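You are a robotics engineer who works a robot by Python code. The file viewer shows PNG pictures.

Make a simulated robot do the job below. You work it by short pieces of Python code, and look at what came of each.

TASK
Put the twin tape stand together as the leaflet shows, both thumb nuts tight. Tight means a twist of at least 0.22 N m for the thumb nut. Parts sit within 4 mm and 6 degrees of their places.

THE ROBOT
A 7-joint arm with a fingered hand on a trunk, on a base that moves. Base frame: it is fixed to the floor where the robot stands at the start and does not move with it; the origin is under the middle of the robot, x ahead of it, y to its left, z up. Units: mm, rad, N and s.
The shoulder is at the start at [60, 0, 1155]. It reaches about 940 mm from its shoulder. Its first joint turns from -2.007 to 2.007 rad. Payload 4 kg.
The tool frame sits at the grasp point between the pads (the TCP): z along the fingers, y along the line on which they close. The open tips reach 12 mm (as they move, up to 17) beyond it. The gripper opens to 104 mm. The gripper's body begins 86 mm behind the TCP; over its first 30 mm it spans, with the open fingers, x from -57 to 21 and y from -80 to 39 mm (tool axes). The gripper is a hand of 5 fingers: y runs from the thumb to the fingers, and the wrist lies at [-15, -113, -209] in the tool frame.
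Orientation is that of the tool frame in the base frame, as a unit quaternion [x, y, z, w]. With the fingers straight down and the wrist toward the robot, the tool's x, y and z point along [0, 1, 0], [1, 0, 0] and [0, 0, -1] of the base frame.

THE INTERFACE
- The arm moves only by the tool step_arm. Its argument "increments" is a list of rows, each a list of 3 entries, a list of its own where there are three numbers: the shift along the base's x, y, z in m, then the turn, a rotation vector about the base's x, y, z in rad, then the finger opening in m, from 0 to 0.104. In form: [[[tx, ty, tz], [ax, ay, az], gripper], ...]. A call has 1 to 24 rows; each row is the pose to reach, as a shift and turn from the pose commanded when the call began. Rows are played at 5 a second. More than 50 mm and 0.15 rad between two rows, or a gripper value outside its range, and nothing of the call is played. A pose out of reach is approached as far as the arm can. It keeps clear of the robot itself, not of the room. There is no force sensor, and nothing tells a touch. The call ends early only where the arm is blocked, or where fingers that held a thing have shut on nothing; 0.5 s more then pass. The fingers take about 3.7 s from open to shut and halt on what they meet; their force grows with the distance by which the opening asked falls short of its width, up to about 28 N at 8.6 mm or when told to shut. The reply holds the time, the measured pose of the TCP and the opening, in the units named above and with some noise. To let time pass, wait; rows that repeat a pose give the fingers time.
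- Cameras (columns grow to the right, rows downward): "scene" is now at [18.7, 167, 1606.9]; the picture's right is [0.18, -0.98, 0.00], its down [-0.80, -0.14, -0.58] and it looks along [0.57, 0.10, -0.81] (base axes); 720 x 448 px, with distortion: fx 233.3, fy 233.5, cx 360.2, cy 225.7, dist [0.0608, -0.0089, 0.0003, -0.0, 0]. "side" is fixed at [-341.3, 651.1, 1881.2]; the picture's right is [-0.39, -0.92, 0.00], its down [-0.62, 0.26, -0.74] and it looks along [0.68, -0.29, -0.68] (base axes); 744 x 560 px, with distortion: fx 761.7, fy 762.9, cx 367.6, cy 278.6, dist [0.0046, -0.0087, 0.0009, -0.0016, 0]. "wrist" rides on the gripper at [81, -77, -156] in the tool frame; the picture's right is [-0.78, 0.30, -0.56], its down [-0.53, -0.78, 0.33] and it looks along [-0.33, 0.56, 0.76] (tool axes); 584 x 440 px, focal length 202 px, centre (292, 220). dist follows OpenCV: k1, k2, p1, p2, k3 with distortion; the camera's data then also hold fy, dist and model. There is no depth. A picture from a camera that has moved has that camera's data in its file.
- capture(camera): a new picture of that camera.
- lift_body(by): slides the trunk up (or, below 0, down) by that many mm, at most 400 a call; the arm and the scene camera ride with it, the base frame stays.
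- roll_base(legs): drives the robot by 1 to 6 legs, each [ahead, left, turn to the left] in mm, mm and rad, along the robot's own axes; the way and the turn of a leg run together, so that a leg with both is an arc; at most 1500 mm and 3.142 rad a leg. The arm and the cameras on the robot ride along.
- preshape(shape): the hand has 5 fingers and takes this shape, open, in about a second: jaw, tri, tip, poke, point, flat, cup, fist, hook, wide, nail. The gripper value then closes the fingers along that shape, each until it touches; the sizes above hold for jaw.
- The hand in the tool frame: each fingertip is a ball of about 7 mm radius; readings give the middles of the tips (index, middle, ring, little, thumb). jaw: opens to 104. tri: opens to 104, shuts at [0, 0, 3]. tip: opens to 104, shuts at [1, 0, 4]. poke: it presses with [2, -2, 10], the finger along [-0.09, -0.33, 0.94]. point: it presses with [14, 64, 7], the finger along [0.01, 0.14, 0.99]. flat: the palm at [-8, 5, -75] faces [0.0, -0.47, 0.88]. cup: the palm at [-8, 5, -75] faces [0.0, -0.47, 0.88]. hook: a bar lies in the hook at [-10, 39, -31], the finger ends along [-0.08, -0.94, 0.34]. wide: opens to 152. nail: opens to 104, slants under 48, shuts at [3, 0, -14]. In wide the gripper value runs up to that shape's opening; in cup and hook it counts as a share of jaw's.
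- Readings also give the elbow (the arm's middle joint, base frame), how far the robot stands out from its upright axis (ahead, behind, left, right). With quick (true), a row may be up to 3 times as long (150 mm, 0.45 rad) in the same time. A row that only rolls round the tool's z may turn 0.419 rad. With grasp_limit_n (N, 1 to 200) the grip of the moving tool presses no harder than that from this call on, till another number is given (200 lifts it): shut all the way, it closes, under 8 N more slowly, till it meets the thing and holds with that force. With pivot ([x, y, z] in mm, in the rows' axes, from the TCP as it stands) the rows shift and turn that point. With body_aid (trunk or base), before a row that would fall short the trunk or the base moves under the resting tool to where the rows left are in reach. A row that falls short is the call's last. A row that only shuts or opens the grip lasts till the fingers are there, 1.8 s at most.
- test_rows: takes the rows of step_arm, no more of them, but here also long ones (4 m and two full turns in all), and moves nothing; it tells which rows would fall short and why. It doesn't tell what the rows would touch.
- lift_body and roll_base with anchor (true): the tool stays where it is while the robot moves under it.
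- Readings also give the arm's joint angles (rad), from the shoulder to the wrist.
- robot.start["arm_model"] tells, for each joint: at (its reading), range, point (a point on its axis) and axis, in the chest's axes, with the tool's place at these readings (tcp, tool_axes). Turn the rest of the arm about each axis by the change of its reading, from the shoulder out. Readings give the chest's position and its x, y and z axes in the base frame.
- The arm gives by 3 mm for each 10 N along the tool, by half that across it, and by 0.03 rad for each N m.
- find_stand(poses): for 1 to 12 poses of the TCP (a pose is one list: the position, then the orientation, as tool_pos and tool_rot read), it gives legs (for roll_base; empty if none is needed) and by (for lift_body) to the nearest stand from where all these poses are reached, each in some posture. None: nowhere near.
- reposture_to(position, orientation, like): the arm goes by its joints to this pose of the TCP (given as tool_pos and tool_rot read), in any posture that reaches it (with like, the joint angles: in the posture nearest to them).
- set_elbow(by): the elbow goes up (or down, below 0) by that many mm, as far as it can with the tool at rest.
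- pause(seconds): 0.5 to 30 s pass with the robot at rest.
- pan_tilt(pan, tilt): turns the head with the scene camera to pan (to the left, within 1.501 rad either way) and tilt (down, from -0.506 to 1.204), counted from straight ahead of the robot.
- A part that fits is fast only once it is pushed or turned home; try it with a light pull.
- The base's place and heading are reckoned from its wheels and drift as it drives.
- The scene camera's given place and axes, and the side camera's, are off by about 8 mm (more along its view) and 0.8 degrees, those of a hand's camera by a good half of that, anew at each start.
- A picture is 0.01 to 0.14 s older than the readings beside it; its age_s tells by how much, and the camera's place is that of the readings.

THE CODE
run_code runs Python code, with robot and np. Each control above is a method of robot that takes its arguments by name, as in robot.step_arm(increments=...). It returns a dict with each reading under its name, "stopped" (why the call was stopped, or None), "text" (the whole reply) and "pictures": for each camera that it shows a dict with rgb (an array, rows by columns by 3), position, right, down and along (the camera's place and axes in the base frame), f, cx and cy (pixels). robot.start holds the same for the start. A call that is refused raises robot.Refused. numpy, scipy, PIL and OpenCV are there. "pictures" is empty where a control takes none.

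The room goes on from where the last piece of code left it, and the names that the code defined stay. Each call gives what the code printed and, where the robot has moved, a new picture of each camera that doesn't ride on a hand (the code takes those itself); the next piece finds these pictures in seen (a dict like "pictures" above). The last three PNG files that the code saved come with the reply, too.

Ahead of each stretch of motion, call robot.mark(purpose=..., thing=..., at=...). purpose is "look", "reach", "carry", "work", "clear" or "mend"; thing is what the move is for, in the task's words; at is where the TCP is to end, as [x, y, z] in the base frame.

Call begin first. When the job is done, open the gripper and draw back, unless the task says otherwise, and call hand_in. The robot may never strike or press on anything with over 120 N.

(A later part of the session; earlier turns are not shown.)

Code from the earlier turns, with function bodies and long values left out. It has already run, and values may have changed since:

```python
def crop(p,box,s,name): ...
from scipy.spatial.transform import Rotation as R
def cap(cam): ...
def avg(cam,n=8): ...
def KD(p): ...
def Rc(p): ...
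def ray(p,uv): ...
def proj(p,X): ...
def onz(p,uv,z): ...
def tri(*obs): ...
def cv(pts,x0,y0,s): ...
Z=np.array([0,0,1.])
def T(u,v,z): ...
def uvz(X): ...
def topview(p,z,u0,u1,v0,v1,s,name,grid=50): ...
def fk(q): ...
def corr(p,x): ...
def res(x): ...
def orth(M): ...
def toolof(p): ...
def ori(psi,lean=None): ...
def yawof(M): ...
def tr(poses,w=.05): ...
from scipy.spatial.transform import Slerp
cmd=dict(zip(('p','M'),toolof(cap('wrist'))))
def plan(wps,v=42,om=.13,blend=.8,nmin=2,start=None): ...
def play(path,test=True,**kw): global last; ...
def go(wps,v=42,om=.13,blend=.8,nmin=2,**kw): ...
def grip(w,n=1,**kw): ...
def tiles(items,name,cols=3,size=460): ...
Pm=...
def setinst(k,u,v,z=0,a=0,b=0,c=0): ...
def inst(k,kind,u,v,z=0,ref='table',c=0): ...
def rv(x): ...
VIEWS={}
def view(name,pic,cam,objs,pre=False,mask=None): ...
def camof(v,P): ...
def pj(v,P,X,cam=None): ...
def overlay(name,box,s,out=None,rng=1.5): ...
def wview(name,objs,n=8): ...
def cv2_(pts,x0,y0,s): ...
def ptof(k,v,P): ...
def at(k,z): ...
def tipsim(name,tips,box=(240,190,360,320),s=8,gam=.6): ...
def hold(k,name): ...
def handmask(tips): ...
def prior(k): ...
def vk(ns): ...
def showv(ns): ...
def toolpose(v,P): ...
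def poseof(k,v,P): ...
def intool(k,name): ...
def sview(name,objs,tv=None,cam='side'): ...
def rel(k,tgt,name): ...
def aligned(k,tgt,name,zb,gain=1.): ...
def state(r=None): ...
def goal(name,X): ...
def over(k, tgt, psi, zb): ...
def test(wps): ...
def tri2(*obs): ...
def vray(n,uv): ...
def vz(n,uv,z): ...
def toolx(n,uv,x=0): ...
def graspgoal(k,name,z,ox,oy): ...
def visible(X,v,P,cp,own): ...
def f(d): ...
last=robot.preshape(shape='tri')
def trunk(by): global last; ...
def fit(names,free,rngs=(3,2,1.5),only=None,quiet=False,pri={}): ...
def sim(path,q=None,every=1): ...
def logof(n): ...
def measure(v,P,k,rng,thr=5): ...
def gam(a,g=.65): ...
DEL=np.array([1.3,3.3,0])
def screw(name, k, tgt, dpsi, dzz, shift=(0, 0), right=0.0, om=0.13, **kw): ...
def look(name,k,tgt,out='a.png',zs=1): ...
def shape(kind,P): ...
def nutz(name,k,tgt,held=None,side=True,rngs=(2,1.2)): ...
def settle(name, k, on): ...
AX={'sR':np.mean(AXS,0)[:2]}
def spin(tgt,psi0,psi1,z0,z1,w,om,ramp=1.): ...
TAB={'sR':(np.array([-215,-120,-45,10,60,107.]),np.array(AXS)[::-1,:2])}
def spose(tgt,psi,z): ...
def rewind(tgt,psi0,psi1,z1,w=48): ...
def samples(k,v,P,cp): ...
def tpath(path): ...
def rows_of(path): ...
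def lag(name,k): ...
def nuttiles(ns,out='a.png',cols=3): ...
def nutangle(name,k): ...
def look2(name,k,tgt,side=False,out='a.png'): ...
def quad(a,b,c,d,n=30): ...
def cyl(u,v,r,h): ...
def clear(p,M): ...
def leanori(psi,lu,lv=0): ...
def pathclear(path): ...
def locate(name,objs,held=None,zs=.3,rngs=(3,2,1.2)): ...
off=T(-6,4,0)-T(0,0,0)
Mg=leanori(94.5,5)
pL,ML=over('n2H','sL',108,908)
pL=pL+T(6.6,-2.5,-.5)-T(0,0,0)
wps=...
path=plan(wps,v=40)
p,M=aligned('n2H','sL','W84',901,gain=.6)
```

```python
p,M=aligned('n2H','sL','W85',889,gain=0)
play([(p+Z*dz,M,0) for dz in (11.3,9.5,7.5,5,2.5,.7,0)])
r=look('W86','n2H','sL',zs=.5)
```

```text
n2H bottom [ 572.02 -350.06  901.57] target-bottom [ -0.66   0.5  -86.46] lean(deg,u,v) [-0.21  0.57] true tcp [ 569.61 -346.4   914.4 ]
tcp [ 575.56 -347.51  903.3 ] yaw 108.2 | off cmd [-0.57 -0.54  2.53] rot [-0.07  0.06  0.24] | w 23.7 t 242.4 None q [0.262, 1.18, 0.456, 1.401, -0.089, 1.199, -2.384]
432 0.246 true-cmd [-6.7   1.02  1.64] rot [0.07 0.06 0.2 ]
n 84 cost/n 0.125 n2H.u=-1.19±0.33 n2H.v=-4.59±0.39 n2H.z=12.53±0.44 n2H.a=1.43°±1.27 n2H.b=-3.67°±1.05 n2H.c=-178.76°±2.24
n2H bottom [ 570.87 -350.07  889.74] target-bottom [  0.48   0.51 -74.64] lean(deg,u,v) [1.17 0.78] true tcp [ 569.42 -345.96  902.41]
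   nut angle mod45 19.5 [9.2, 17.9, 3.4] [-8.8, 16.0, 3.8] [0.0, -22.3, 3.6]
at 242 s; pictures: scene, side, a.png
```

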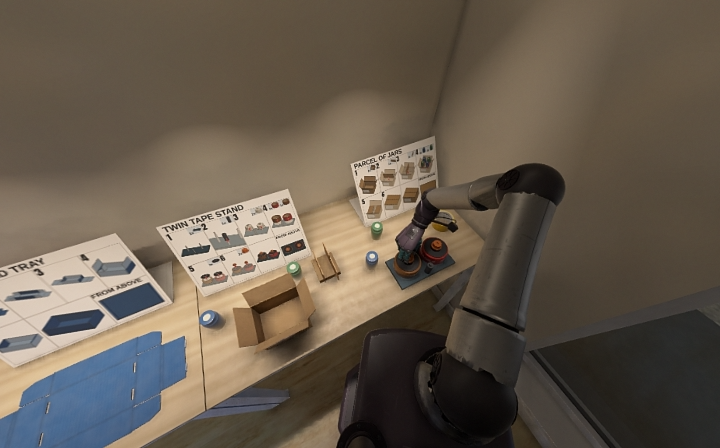

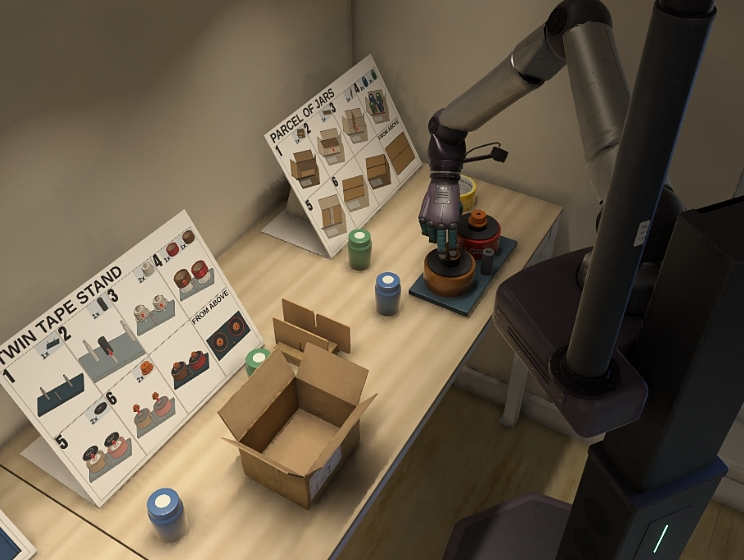

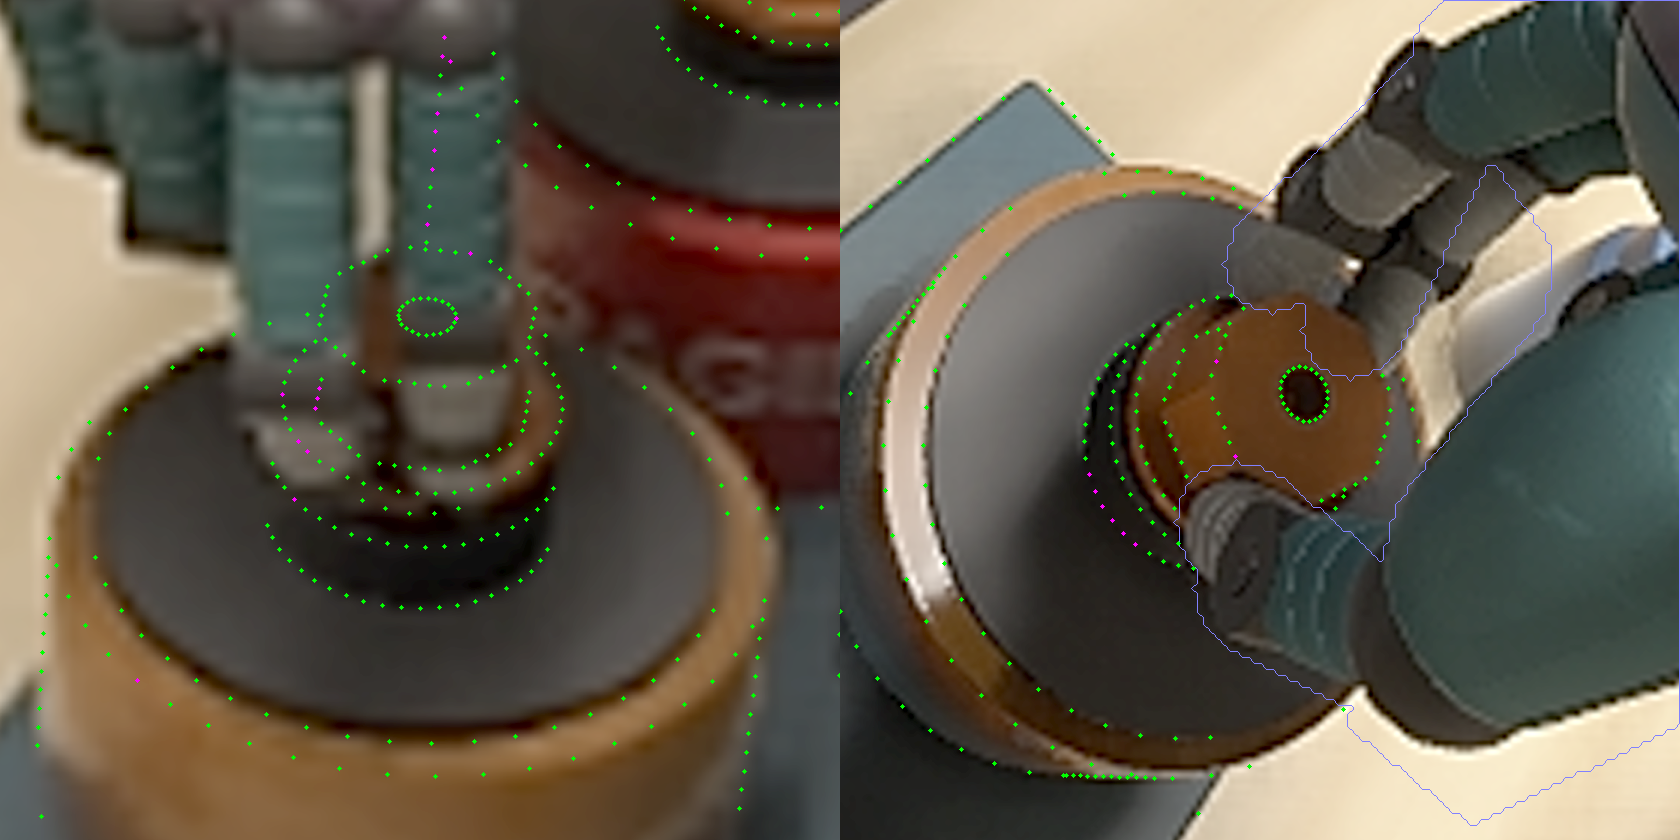

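```python
def axisof(name,tgt='sL'):
    v=VIEWS[name];tp,tM=toolpose(v,Pm);return uvz(v['cmd']['p']+v['cmd']['M']@(tM.T@([Pm[tgt+'.u'],Pm[tgt+'.v'],tp[2]]-tp)+DEL))[:2]
print([axisof(n) for n in('W84','W85','W86')])
nutz('W86','nL','sL','n2H',side=False);settle('W86','n2H','nL')
robot.mark(purpose='work',thing='second thumb nut',at=[float(x) for x in cmd['p']-Z*5])
screw('W86','n2H','sL',-108,-1.6,shift=(.6,-1.8),right=0)
r=look('W87','n2H','sL',zs=.5);print(axisof('W87'));nutz('W87','nL','sL','n2H')
```

```text
[array([ 577.03, -348.15]), array([ 576.27, -347.91]), array([ 575.79, -347.85])]
W86 nut bottom z 889.5 uv 571.3 -349.7 angle mod45 19.2 in tool [-1.7  -4.41 12.76]
tcp [ 576.45 -351.88  902.  ] yaw -0.0 | off cmd [-0.75 -1.34  2.83] rot [-0.07  0.14 -0.02] | w 24.5 t 246.2 None q [0.89, 1.246, 0.867, 2.063, 0.693, -0.255, -1.904]
435 0.227 true-cmd [-1.75  1.68  2.35] rot [-0.15  0.11 -0.06]
n 88 cost/n 0.110 n2H.u=-1.79±0.25 n2H.v=-4.05±0.33 n2H.z=12.43±0.42 n2H.a=0.34°±0.86 n2H.b=-4.24°±0.64 n2H.c=-176.77°±1.58
n2H bottom [ 571.6  -349.6   888.92] target-bottom [ -0.25   0.03 -73.82] lean(deg,u,v) [-0.53 -0.6 ] true tcp [ 575.46 -348.86  901.52]
   nut angle mod45 3.2 [8.6, 18.0, 3.8] [-9.4, 16.8, 2.2] [0.1, -23.2, 3.3]
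[ 576.4  -349.95]
W87 nut bottom z 889.2 uv 571.3 -349.6 angle mod45 2.7 in tool [-1.82 -4.33 12.15]
at 246 s; pictures: scene, side, a.png
```

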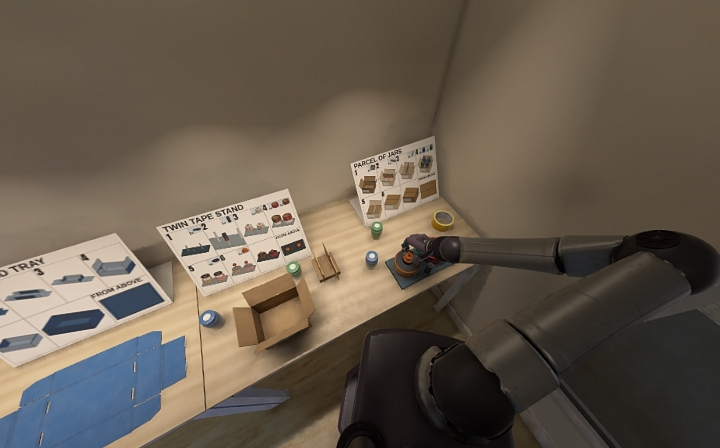

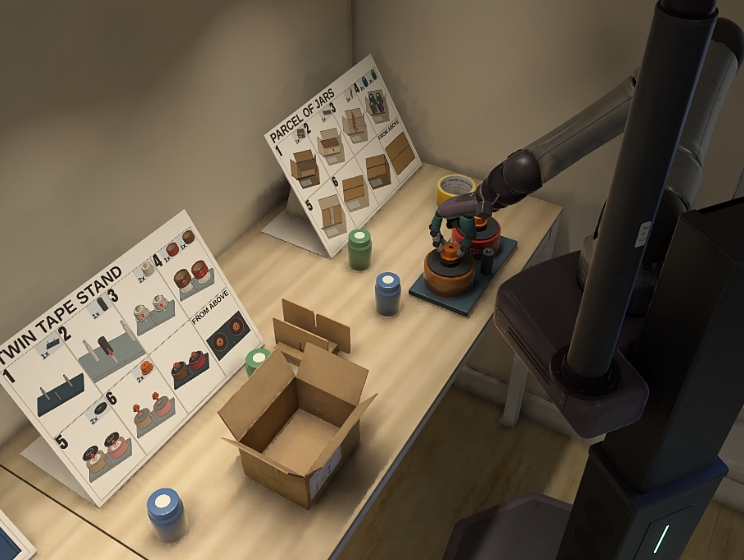

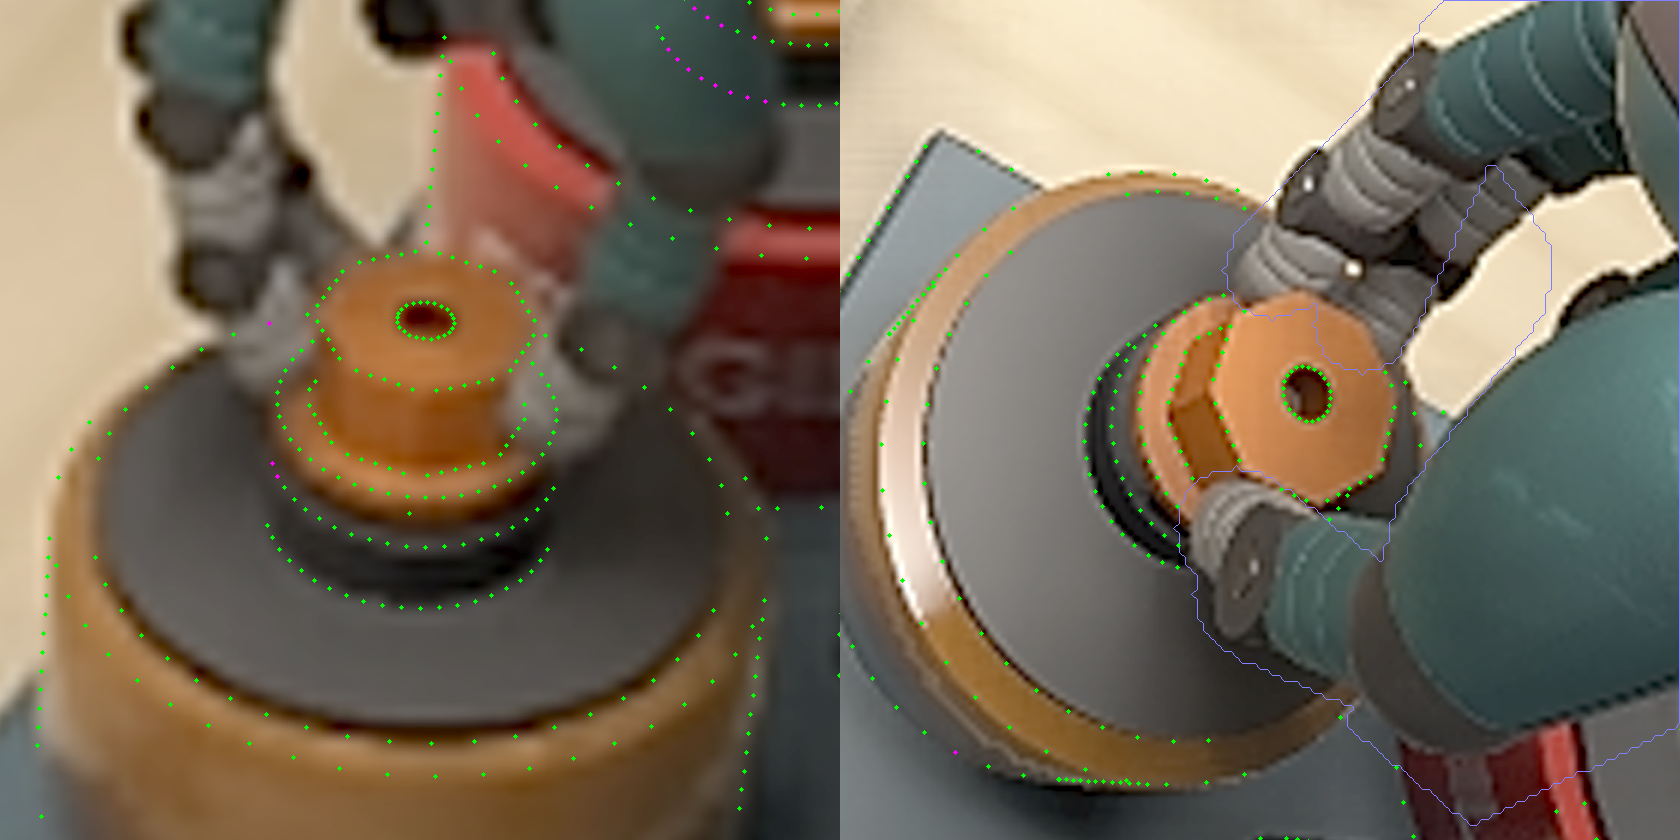

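```python
print(last['elbow'])
settle('W87','n2H','nL')
screw('W87','n2H','sL',-125,-.4,shift=(-.2,-1.5),right=0,om=.14)
r=look('W88','n2H','sL',zs=.5);print(axisof('W88'));nutz('W88','nL','sL','n2H',side=False)
```

```text
[470.9, -257.6, 1352.1]
tcp [ 574.03 -350.11  902.5 ] yaw -124.7 | off cmd [-1.24  1.77  3.73] rot [-0.24  0.27  0.36] | w 22.2 t 250.1 None q [0.463, 1.639, 1.229, 1.829, 1.213, -1.902, -0.169]
506 0.228 true-cmd [-5.14 -1.77  3.42] rot [-0.1   0.38  0.16]
n 87 cost/n 0.107 n2H.u=-1.67±0.25 n2H.v=-4.64±0.32 n2H.z=12.18±0.42 n2H.a=1.40°±0.87 n2H.b=-4.41°±0.64 n2H.c=-176.42°±1.65
n2H bottom [ 572.08 -349.7   889.82] target-bottom [ -0.73   0.13 -74.72] lean(deg,u,v) [-0.33  0.09] true tcp [ 570.13 -353.65  902.19]
   nut angle mod45 13.8 [8.6, 18.0, 3.8] [-9.1, 15.4, 3.0] [0.1, -23.2, 3.3]
[ 575.67 -351.24]
W88 nut bottom z 889.3 uv 571.6 -349.8 angle mod45 13.8 in tool [-2.04 -4.32 12.72]
at 250 s; pictures: scene, side, a.png
```

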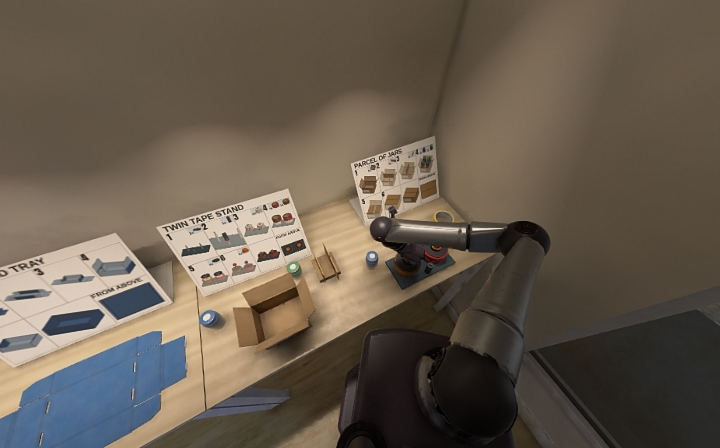

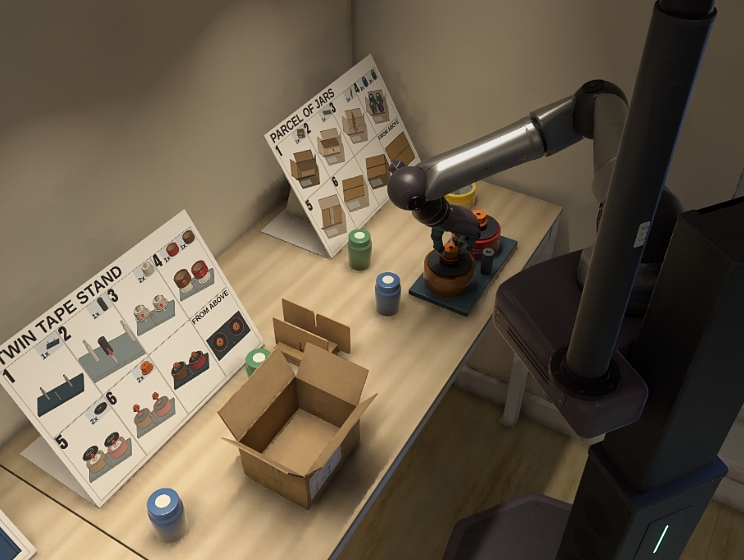

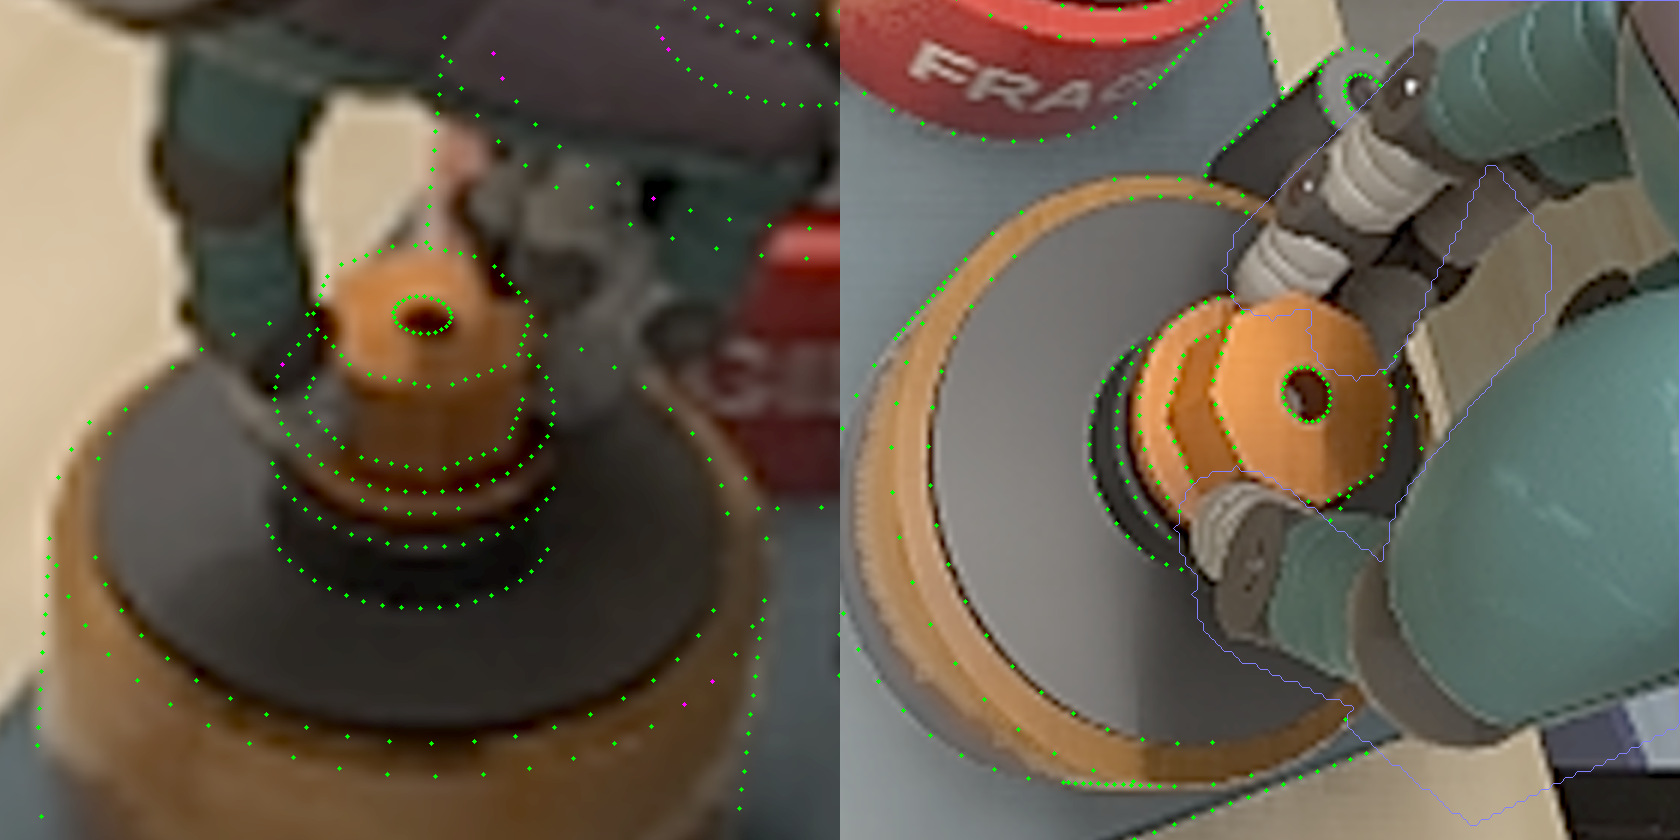

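```python
print(np.round(robot.start['arm_model']['range'],2))
settle('W88','n2H','nL')
try:
    screw('W88','n2H','sL',-128,-.3,shift=(0,2.3),right=0,om=.14)
    r=look('W89','n2H','sL',zs=.5);print(axisof('W89'));nutz('W89','nL','sL','n2H',side=False)
except Exception as e: print(e)
```

```text
[[-1.95  1.95]
 [-0.31  2.71]
 [-2.57  2.57]
 [ 0.03  2.65]
 [-2.86  2.86]
 [-2.01  2.01]
 [-3.    3.  ]]
tcp [ 575.64 -347.57  902.8 ] yaw 107.3 | off cmd [-0.47  0.7   4.33] rot [ 0.45 -0.05  0.3 ] | w 23.1 t 254.0 None q [0.63, 1.569, 1.175, 1.398, 2.29, -1.436, 1.244]
425 0.259 true-cmd [-6.75  1.72  3.03] rot [0.38 0.15 0.19]
n 82 cost/n 0.103 n2H.u=-1.49±0.32 n2H.v=-4.27±0.40 n2H.z=12.65±0.43 n2H.a=1.41°±1.29 n2H.b=-4.11°±1.00 n2H.c=-175.18°±2.27
n2H bottom [ 570.89 -350.24  888.66] target-bottom [  0.46   0.67 -73.56] lean(deg,u,v) [0.86 0.29] true tcp [ 569.36 -346.56  901.49]
   nut angle mod45 22.1 [8.6, 18.0, 3.8] [-8.6, 16.5, 3.4] [0.2, -21.2, 3.3]
[ 575.89 -348.51]
W89 nut bottom z 888.0 uv 571.3 -349.8 angle mod45 21.7 in tool [-2.02 -3.98 13.26]
at 254 s; pictures: scene, side, a.png
```

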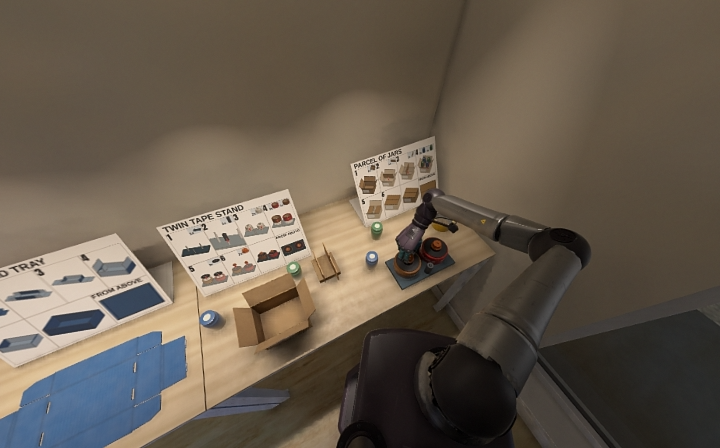

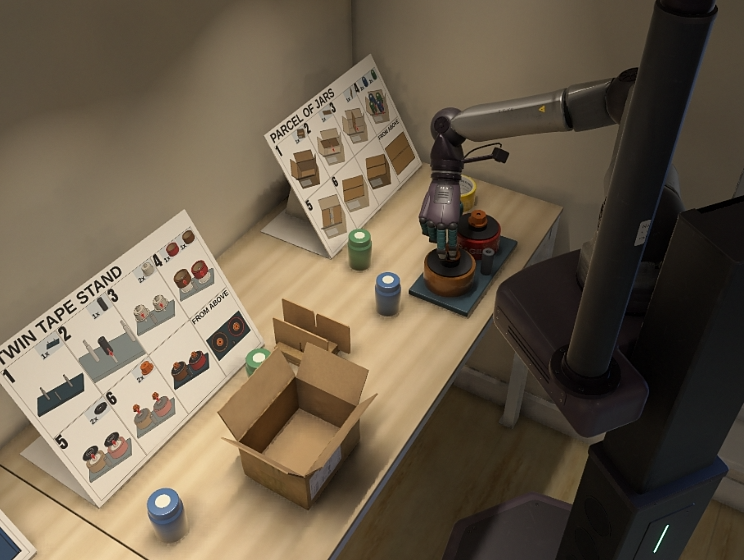

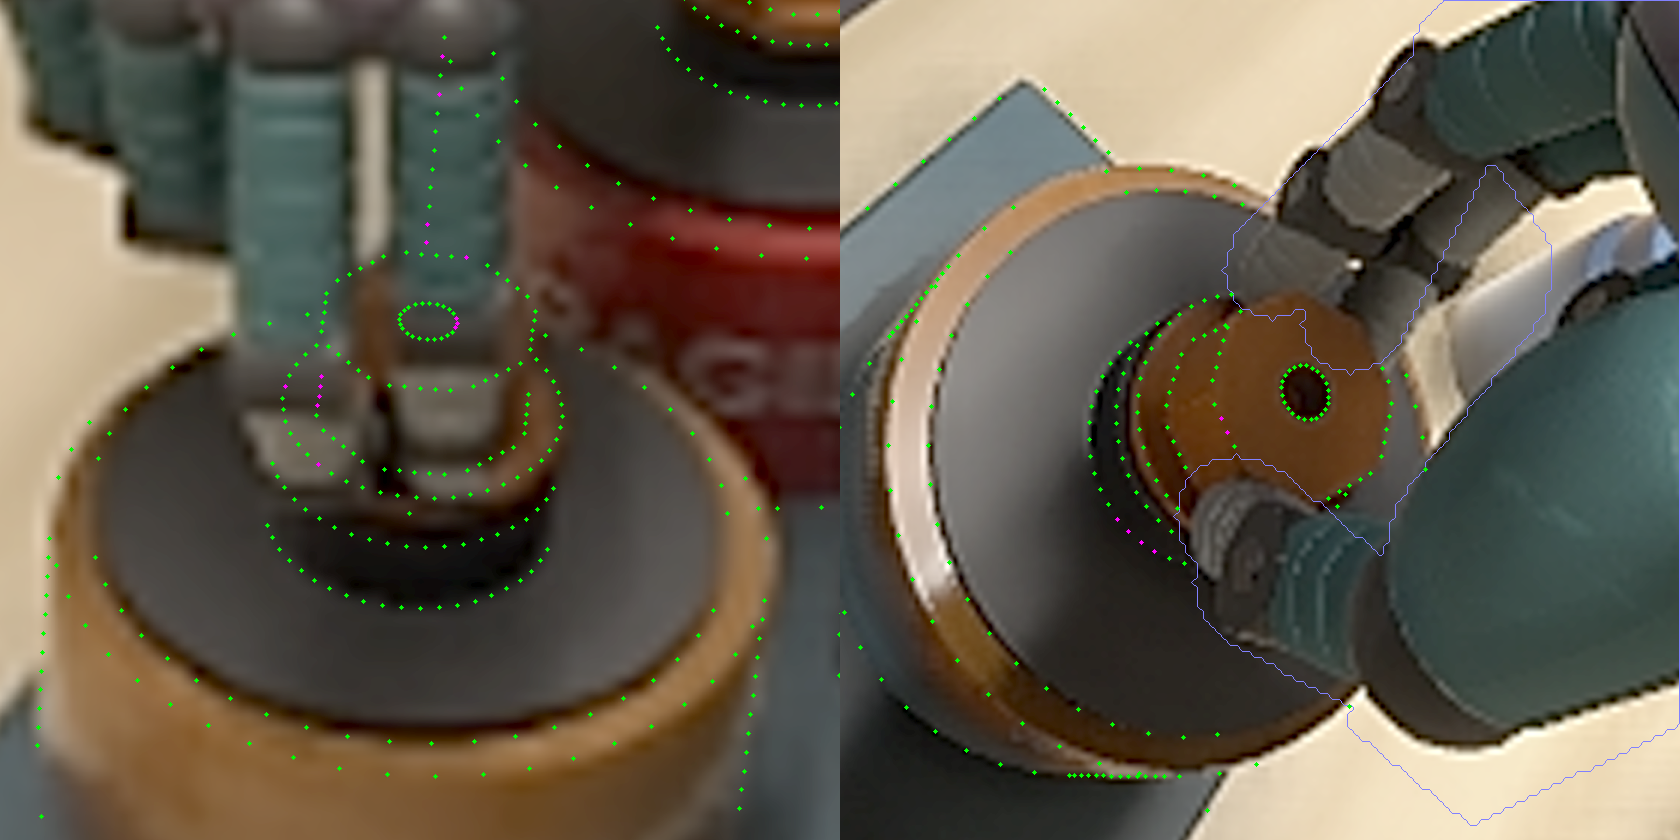

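```python
TAB['sL']=(np.array([-260.,-215,-125,-45,0,60,108]),np.array([(575.9,-348.4),(575.6,-349.8),(575.7,-351.2),(576.5,-350.6),(576.4,-349.95),(576.4,-348.8),(576.0,-347.9)]));AX['sL']=np.array([576.1,-349.5])
a,q=nutangle('W89','nL');print(a,q)
p,M=spose('sL',-253,901)
Mh=Slerp([0,1],R.from_matrix([cmd['M'],M]))(.3).as_matrix()
play([(cmd['p']+Z*1.2,cmd['M'],48),(cmd['p']*.7+p*.3+Z*1.2,Mh,48),(p,M,48)])
play(spin('sL',-253,111,901,899.8,48,.33,2))
z=look2('W90','nL','sL');print(axisof('W90'))
```

```text
22.0 0.2083993
tcp [ 577.12 -347.42  904.  ] yaw 107.3 | off cmd [ 0.03 -0.22  3.  ] rot [ 0.09 -0.13  0.29] | w 48.0 t 255.7 None q [0.688, 1.569, 1.194, 1.464, 2.267, -1.365, 1.21]
tcp [ 577.13 -344.7   902.1 ] yaw 110.9 | off cmd [-0.01  1.7   2.3 ] rot [ 0.33 -0.16 -0.13] | w 48.3 t 260.5 None q [0.48, 1.286, 0.777, 1.456, -0.417, 1.187, -2.257]
453 0.278 true-cmd [-7.13  1.62  0.47] rot [ 0.16 -0.24 -0.2 ] tips [[8.0, 31.0, 3.1], [-8.9, 31.1, 3.9], [0.0, -32.1, 3.2]]
   W90 z 888.0 angle 21.5 (q 0.28) lag 0.7 in tool [ 0.58 -5.05 12.23]
[ 576.1  -348.57]
at 261 s; pictures: scene, side, a.png
```

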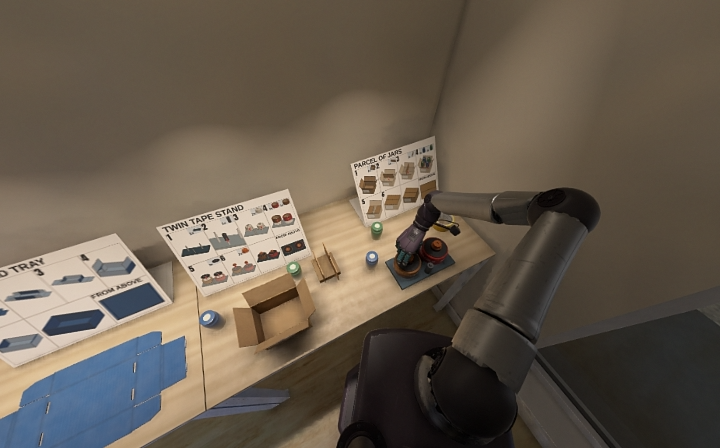

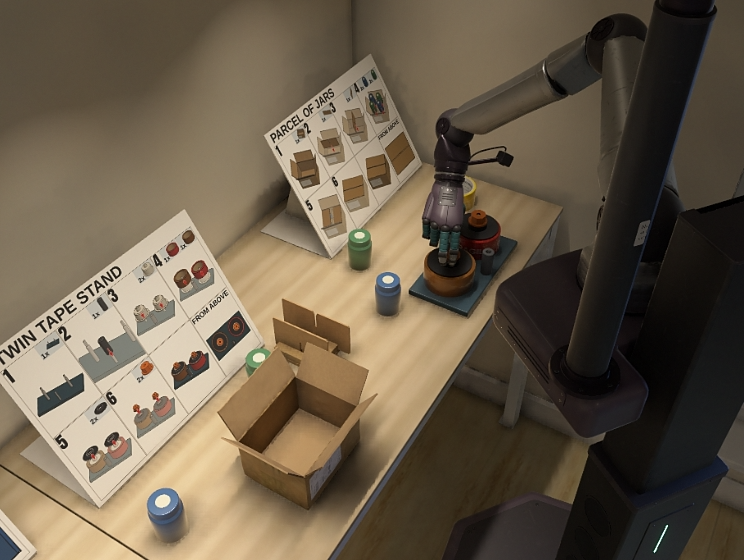

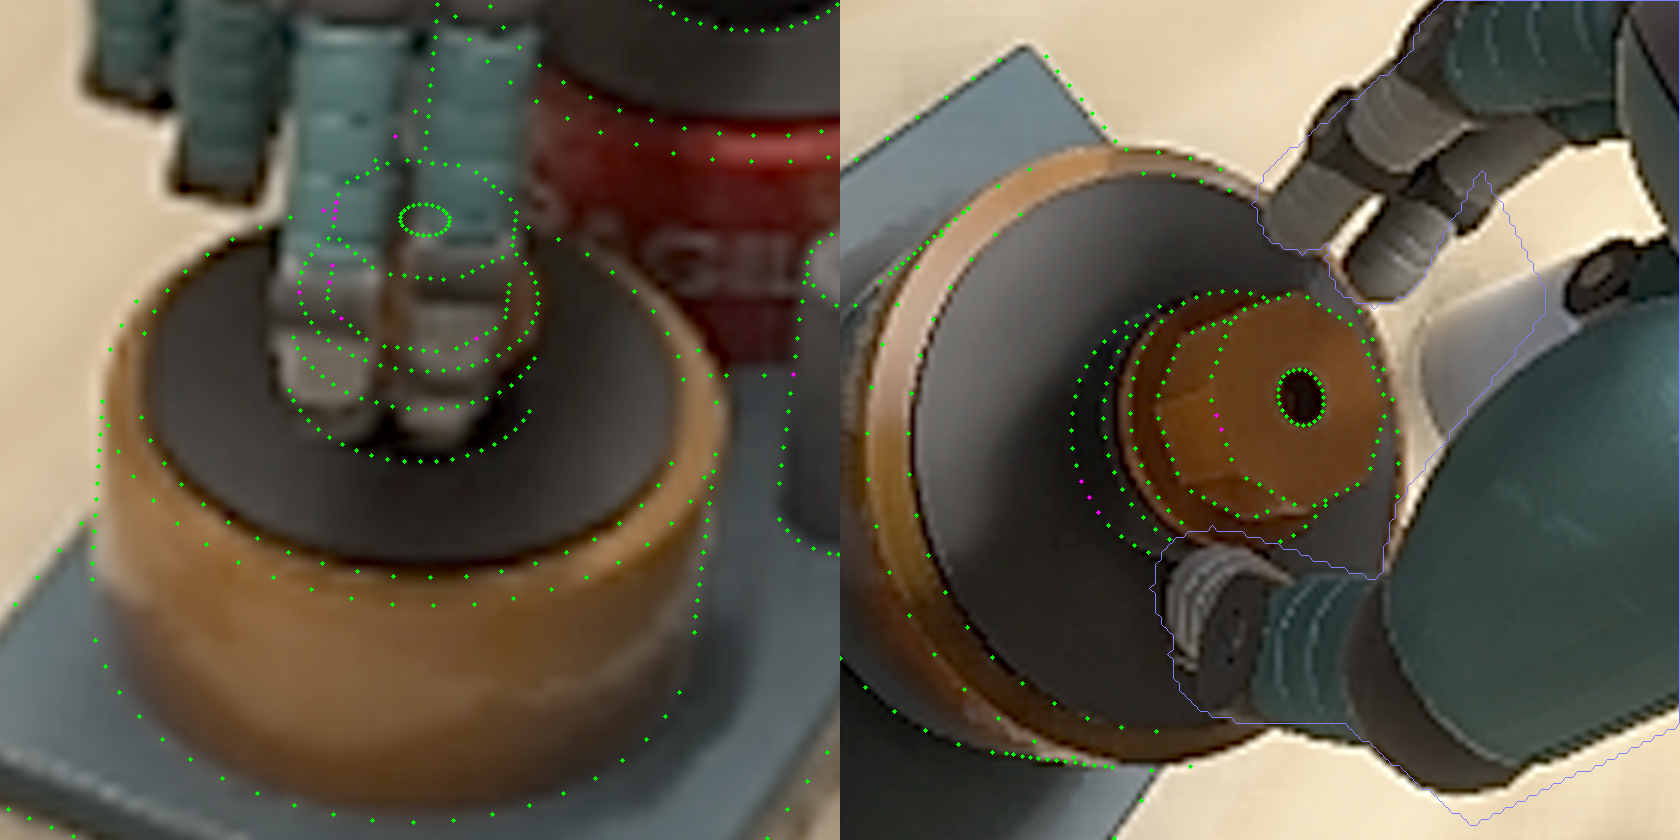

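```python
grip(0,grasp_limit_n=10)
play(spin('sL',111,10,899.8,899.0,0,.22))
play(spin('sL',10,-258,899.0,898.0,0,.22))
z=look2('W91','nL','sL');print(axisof('W91'))
```

```text
tcp [ 577.69 -344.61  902.5 ] yaw 111.3 | off cmd [0.55 1.78 2.7 ] rot [ 0.21 -0.14  0.29] | w 23.8 t 262.8 None q [0.476, 1.288, 0.777, 1.45, -0.419, 1.192, -2.258]
[[7.5, 16.8, 4.1], [-9.5, 17.5, 3.7], [-24.6, -6.4, -62.3], [-36.7, -8.3, -67.2], [0.4, -22.5, 3.1]]
tcp [ 577.95 -353.23  900.8 ] yaw 9.9 | off cmd [ 0.29 -2.07  1.8 ] rot [-0.19 -0.12 -0.14] | w 23.7 t 265.4 None q [0.738, 1.119, 0.71, 2.044, 0.131, -0.136, -1.395]
tcp [ 577.07 -346.14  900.5 ] yaw 102.3 | off cmd [-0.18  1.01  2.5 ] rot [0.   0.   0.32] | w 23.8 t 270.5 None q [0.71, 1.581, 1.194, 1.484, 2.258, -1.316, 1.279]
410 0.271 true-cmd [-5.52  2.53  0.4 ] rot [-0.06  0.07  0.34] tips [[8.7, 15.8, 4.1], [-8.7, 17.5, 3.5], [-0.5, -21.5, 3.2]]
   W91 z 886.3 angle 19.0 (q 0.21) lag 6.7 in tool [ 1.31 -5.07 12.09]
[ 574.88 -349.14]
at 271 s; pictures: scene, side, a.png
```

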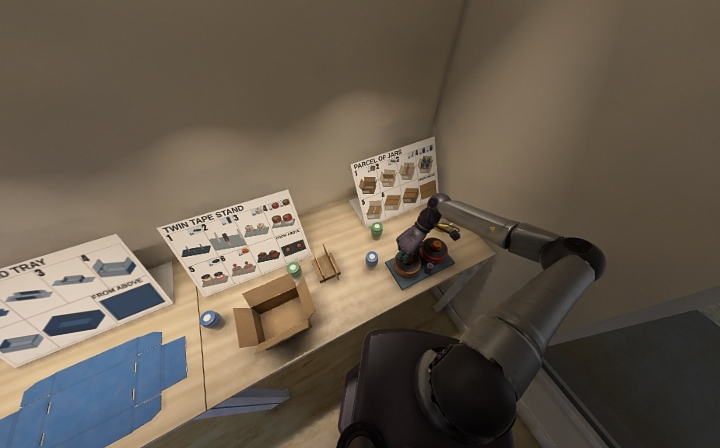

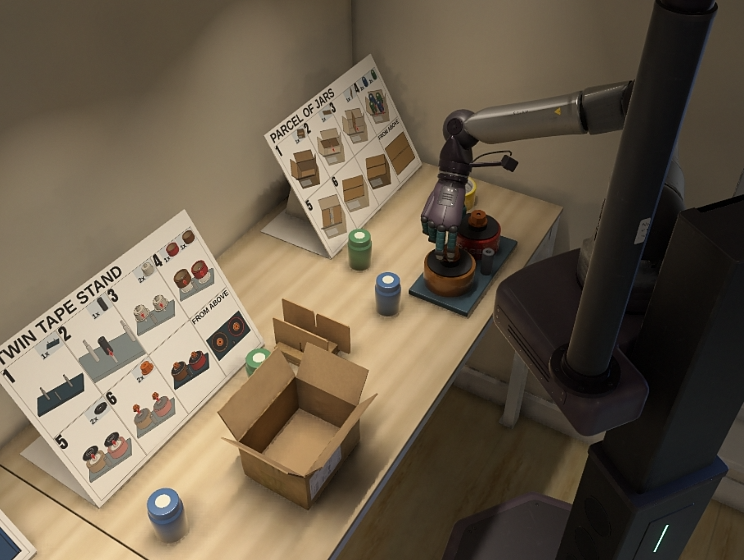

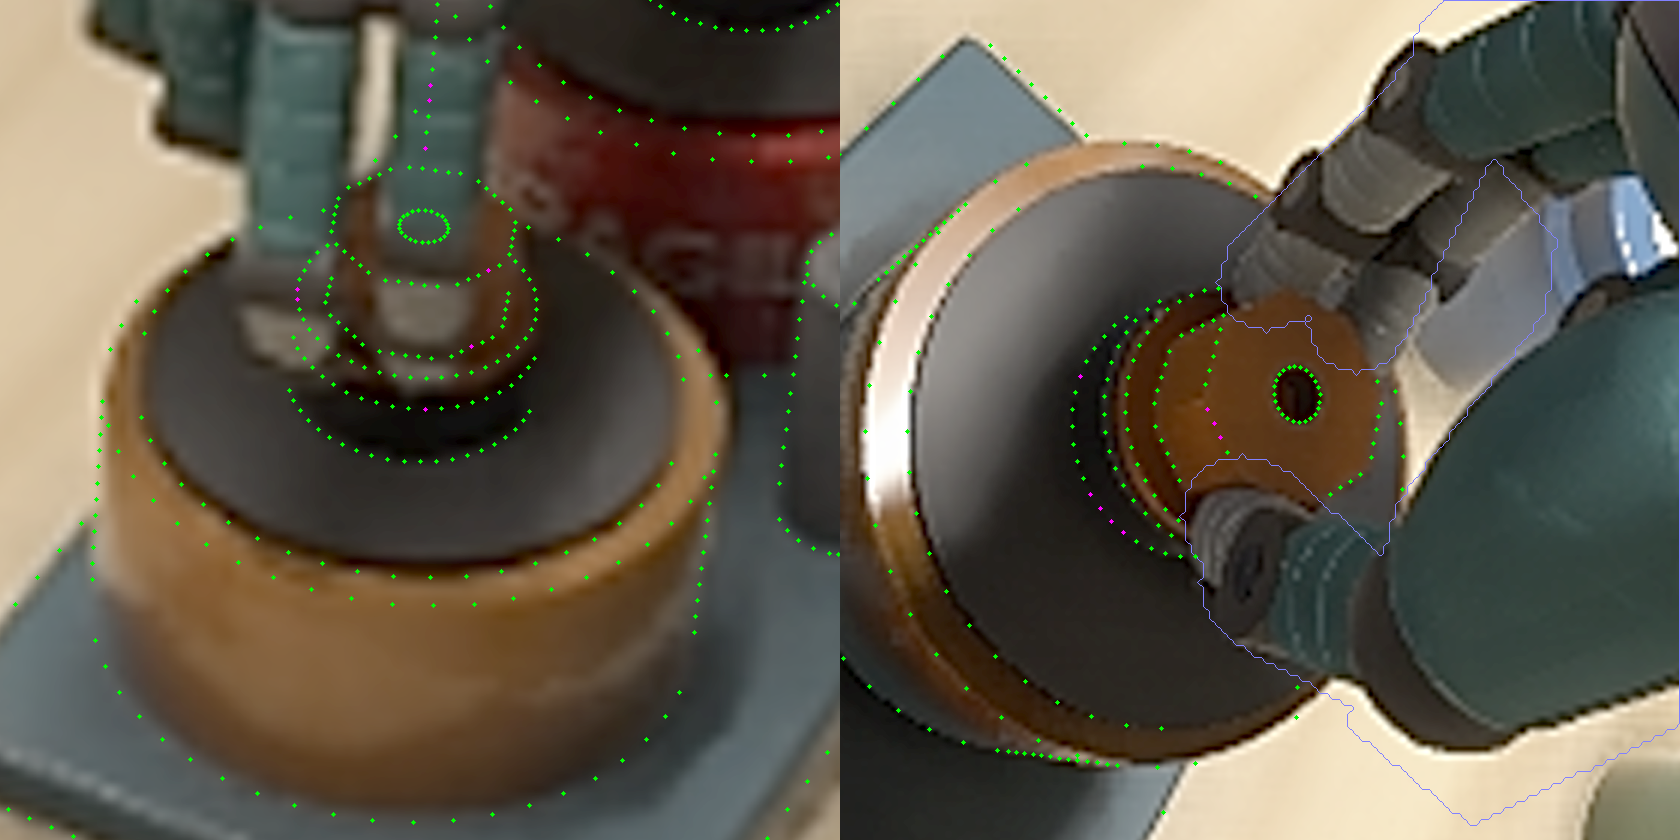

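```python
TAB['sL'][1][0]=(575.4,-348.8);TAB['sL'][1][-1]=(576.0,-348.4)
rewind('sL',-258,109,898.3)
grip(0,grasp_limit_n=10)
play(spin('sL',109,10,898.3,897.7,0,.22))
z=look2('W92','nL','sL',side=True,out='b.png');print(axisof('W92'))
play(spin('sL',10,-258,897.7,896.8,0,.22))
z=look2('W93','nL','sL');print(axisof('W93'))
print([(n,round(yawof(v['cmd']['M'])),np.round(v['nut'],1)) for n,v in VIEWS.items() if 'nut' in v])
```

```text
tcp [ 577.58 -347.63  900.2 ] yaw 109.1 | off cmd [ 0.4 -0.7  1.9] rot [ 0.23 -0.03  0.08] | w 48.2 t 276.7 None q [0.485, 1.292, 0.78, 1.45, -0.412, 1.182, -2.236]
tcp [ 577.26 -347.39  899.7 ] yaw 108.9 | off cmd [ 0.07 -0.46  1.4 ] rot [ 0.47  0.04 -0.07] | w 24.5 t 278.6 None q [0.487, 1.293, 0.78, 1.45, -0.41, 1.182, -2.234]
[[9.4, 17.9, 3.6], [-7.9, 19.0, 3.9], [-24.4, -6.5, -60.4], [-36.3, -8.8, -67.3], [0.0, -21.9, 2.8]]
tcp [ 577.54 -350.57  898.4 ] yaw 9.9 | off cmd [-0.12  0.59  0.7 ] rot [-0.32  0.07 -0.1 ] | w 23.8 t 280.9 None q [0.737, 1.121, 0.709, 2.042, 0.12, -0.136, -1.388]
541 0.221 true-cmd [-2.16  0.96  0.87] rot [-0.3  -0.01 -0.03] tips [[9.4, 17.9, 3.6], [-9.3, 17.1, 4.4], [-1.0, -20.6, 3.2]]
   W92 z 886.7 angle 16.5 (q 0.28) lag 6.5 in tool [ 1.16 -4.06 11.89]
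[ 576.53 -348.68]
tcp [ 577.95 -346.29  897.8 ] yaw 102.2 | off cmd [1.18 1.25 1.  ] rot [ 0.06 -0.25  0.21] | w 23.3 t 286.2 None q [0.716, 1.571, 1.203, 1.489, 2.269, -1.323, 1.279]
409 0.26 true-cmd [-4.99  2.77  0.18] rot [ 0.32 -0.04  0.25] tips [[7.6, 16.5, 4.1], [-9.1, 17.2, 4.4], [-0.3, -21.4, 3.4]]
   W93 z 885.2 angle 21.5 (q 0.20) lag 9.3 in tool [ 1.37 -5.04 11.74]
[ 574.36 -349.37]
[('W71', 169, array([884.9,  40. ,   6. ])), ('W72', 102, array([884.1,  17.5,   5.7])), ('W73', 107, array([884.3,  18. ,   1.2])), ('W74', 50, array([884.5,  12.5,   7.5])), ('W75', -6, array([884.6,  44.5,   5.7])), ('W76', -62, array([883.9,  35. ,   7.4])), ('W77', -118, array([884.2,  27.5,  10.5])), ('W78', -174, array([884.4,  41.5, -10.2])), ('W79', 176, array([884.2,  34.5,  -7.7])), ('W80', 176, array([884.7,  34.5,  -6.5])), ('W90', 111, array([888. ,  21.5,   0.7])), ('W91', 102, array([886.3,  19. ,   6.7])), ('W92', 10, array([886.7,  16.5,   6.5])), ('W93', 102, array([885.2,  21.5,   9.3]))]
at 286 s; pictures: scene, side, b.png, a.png
```

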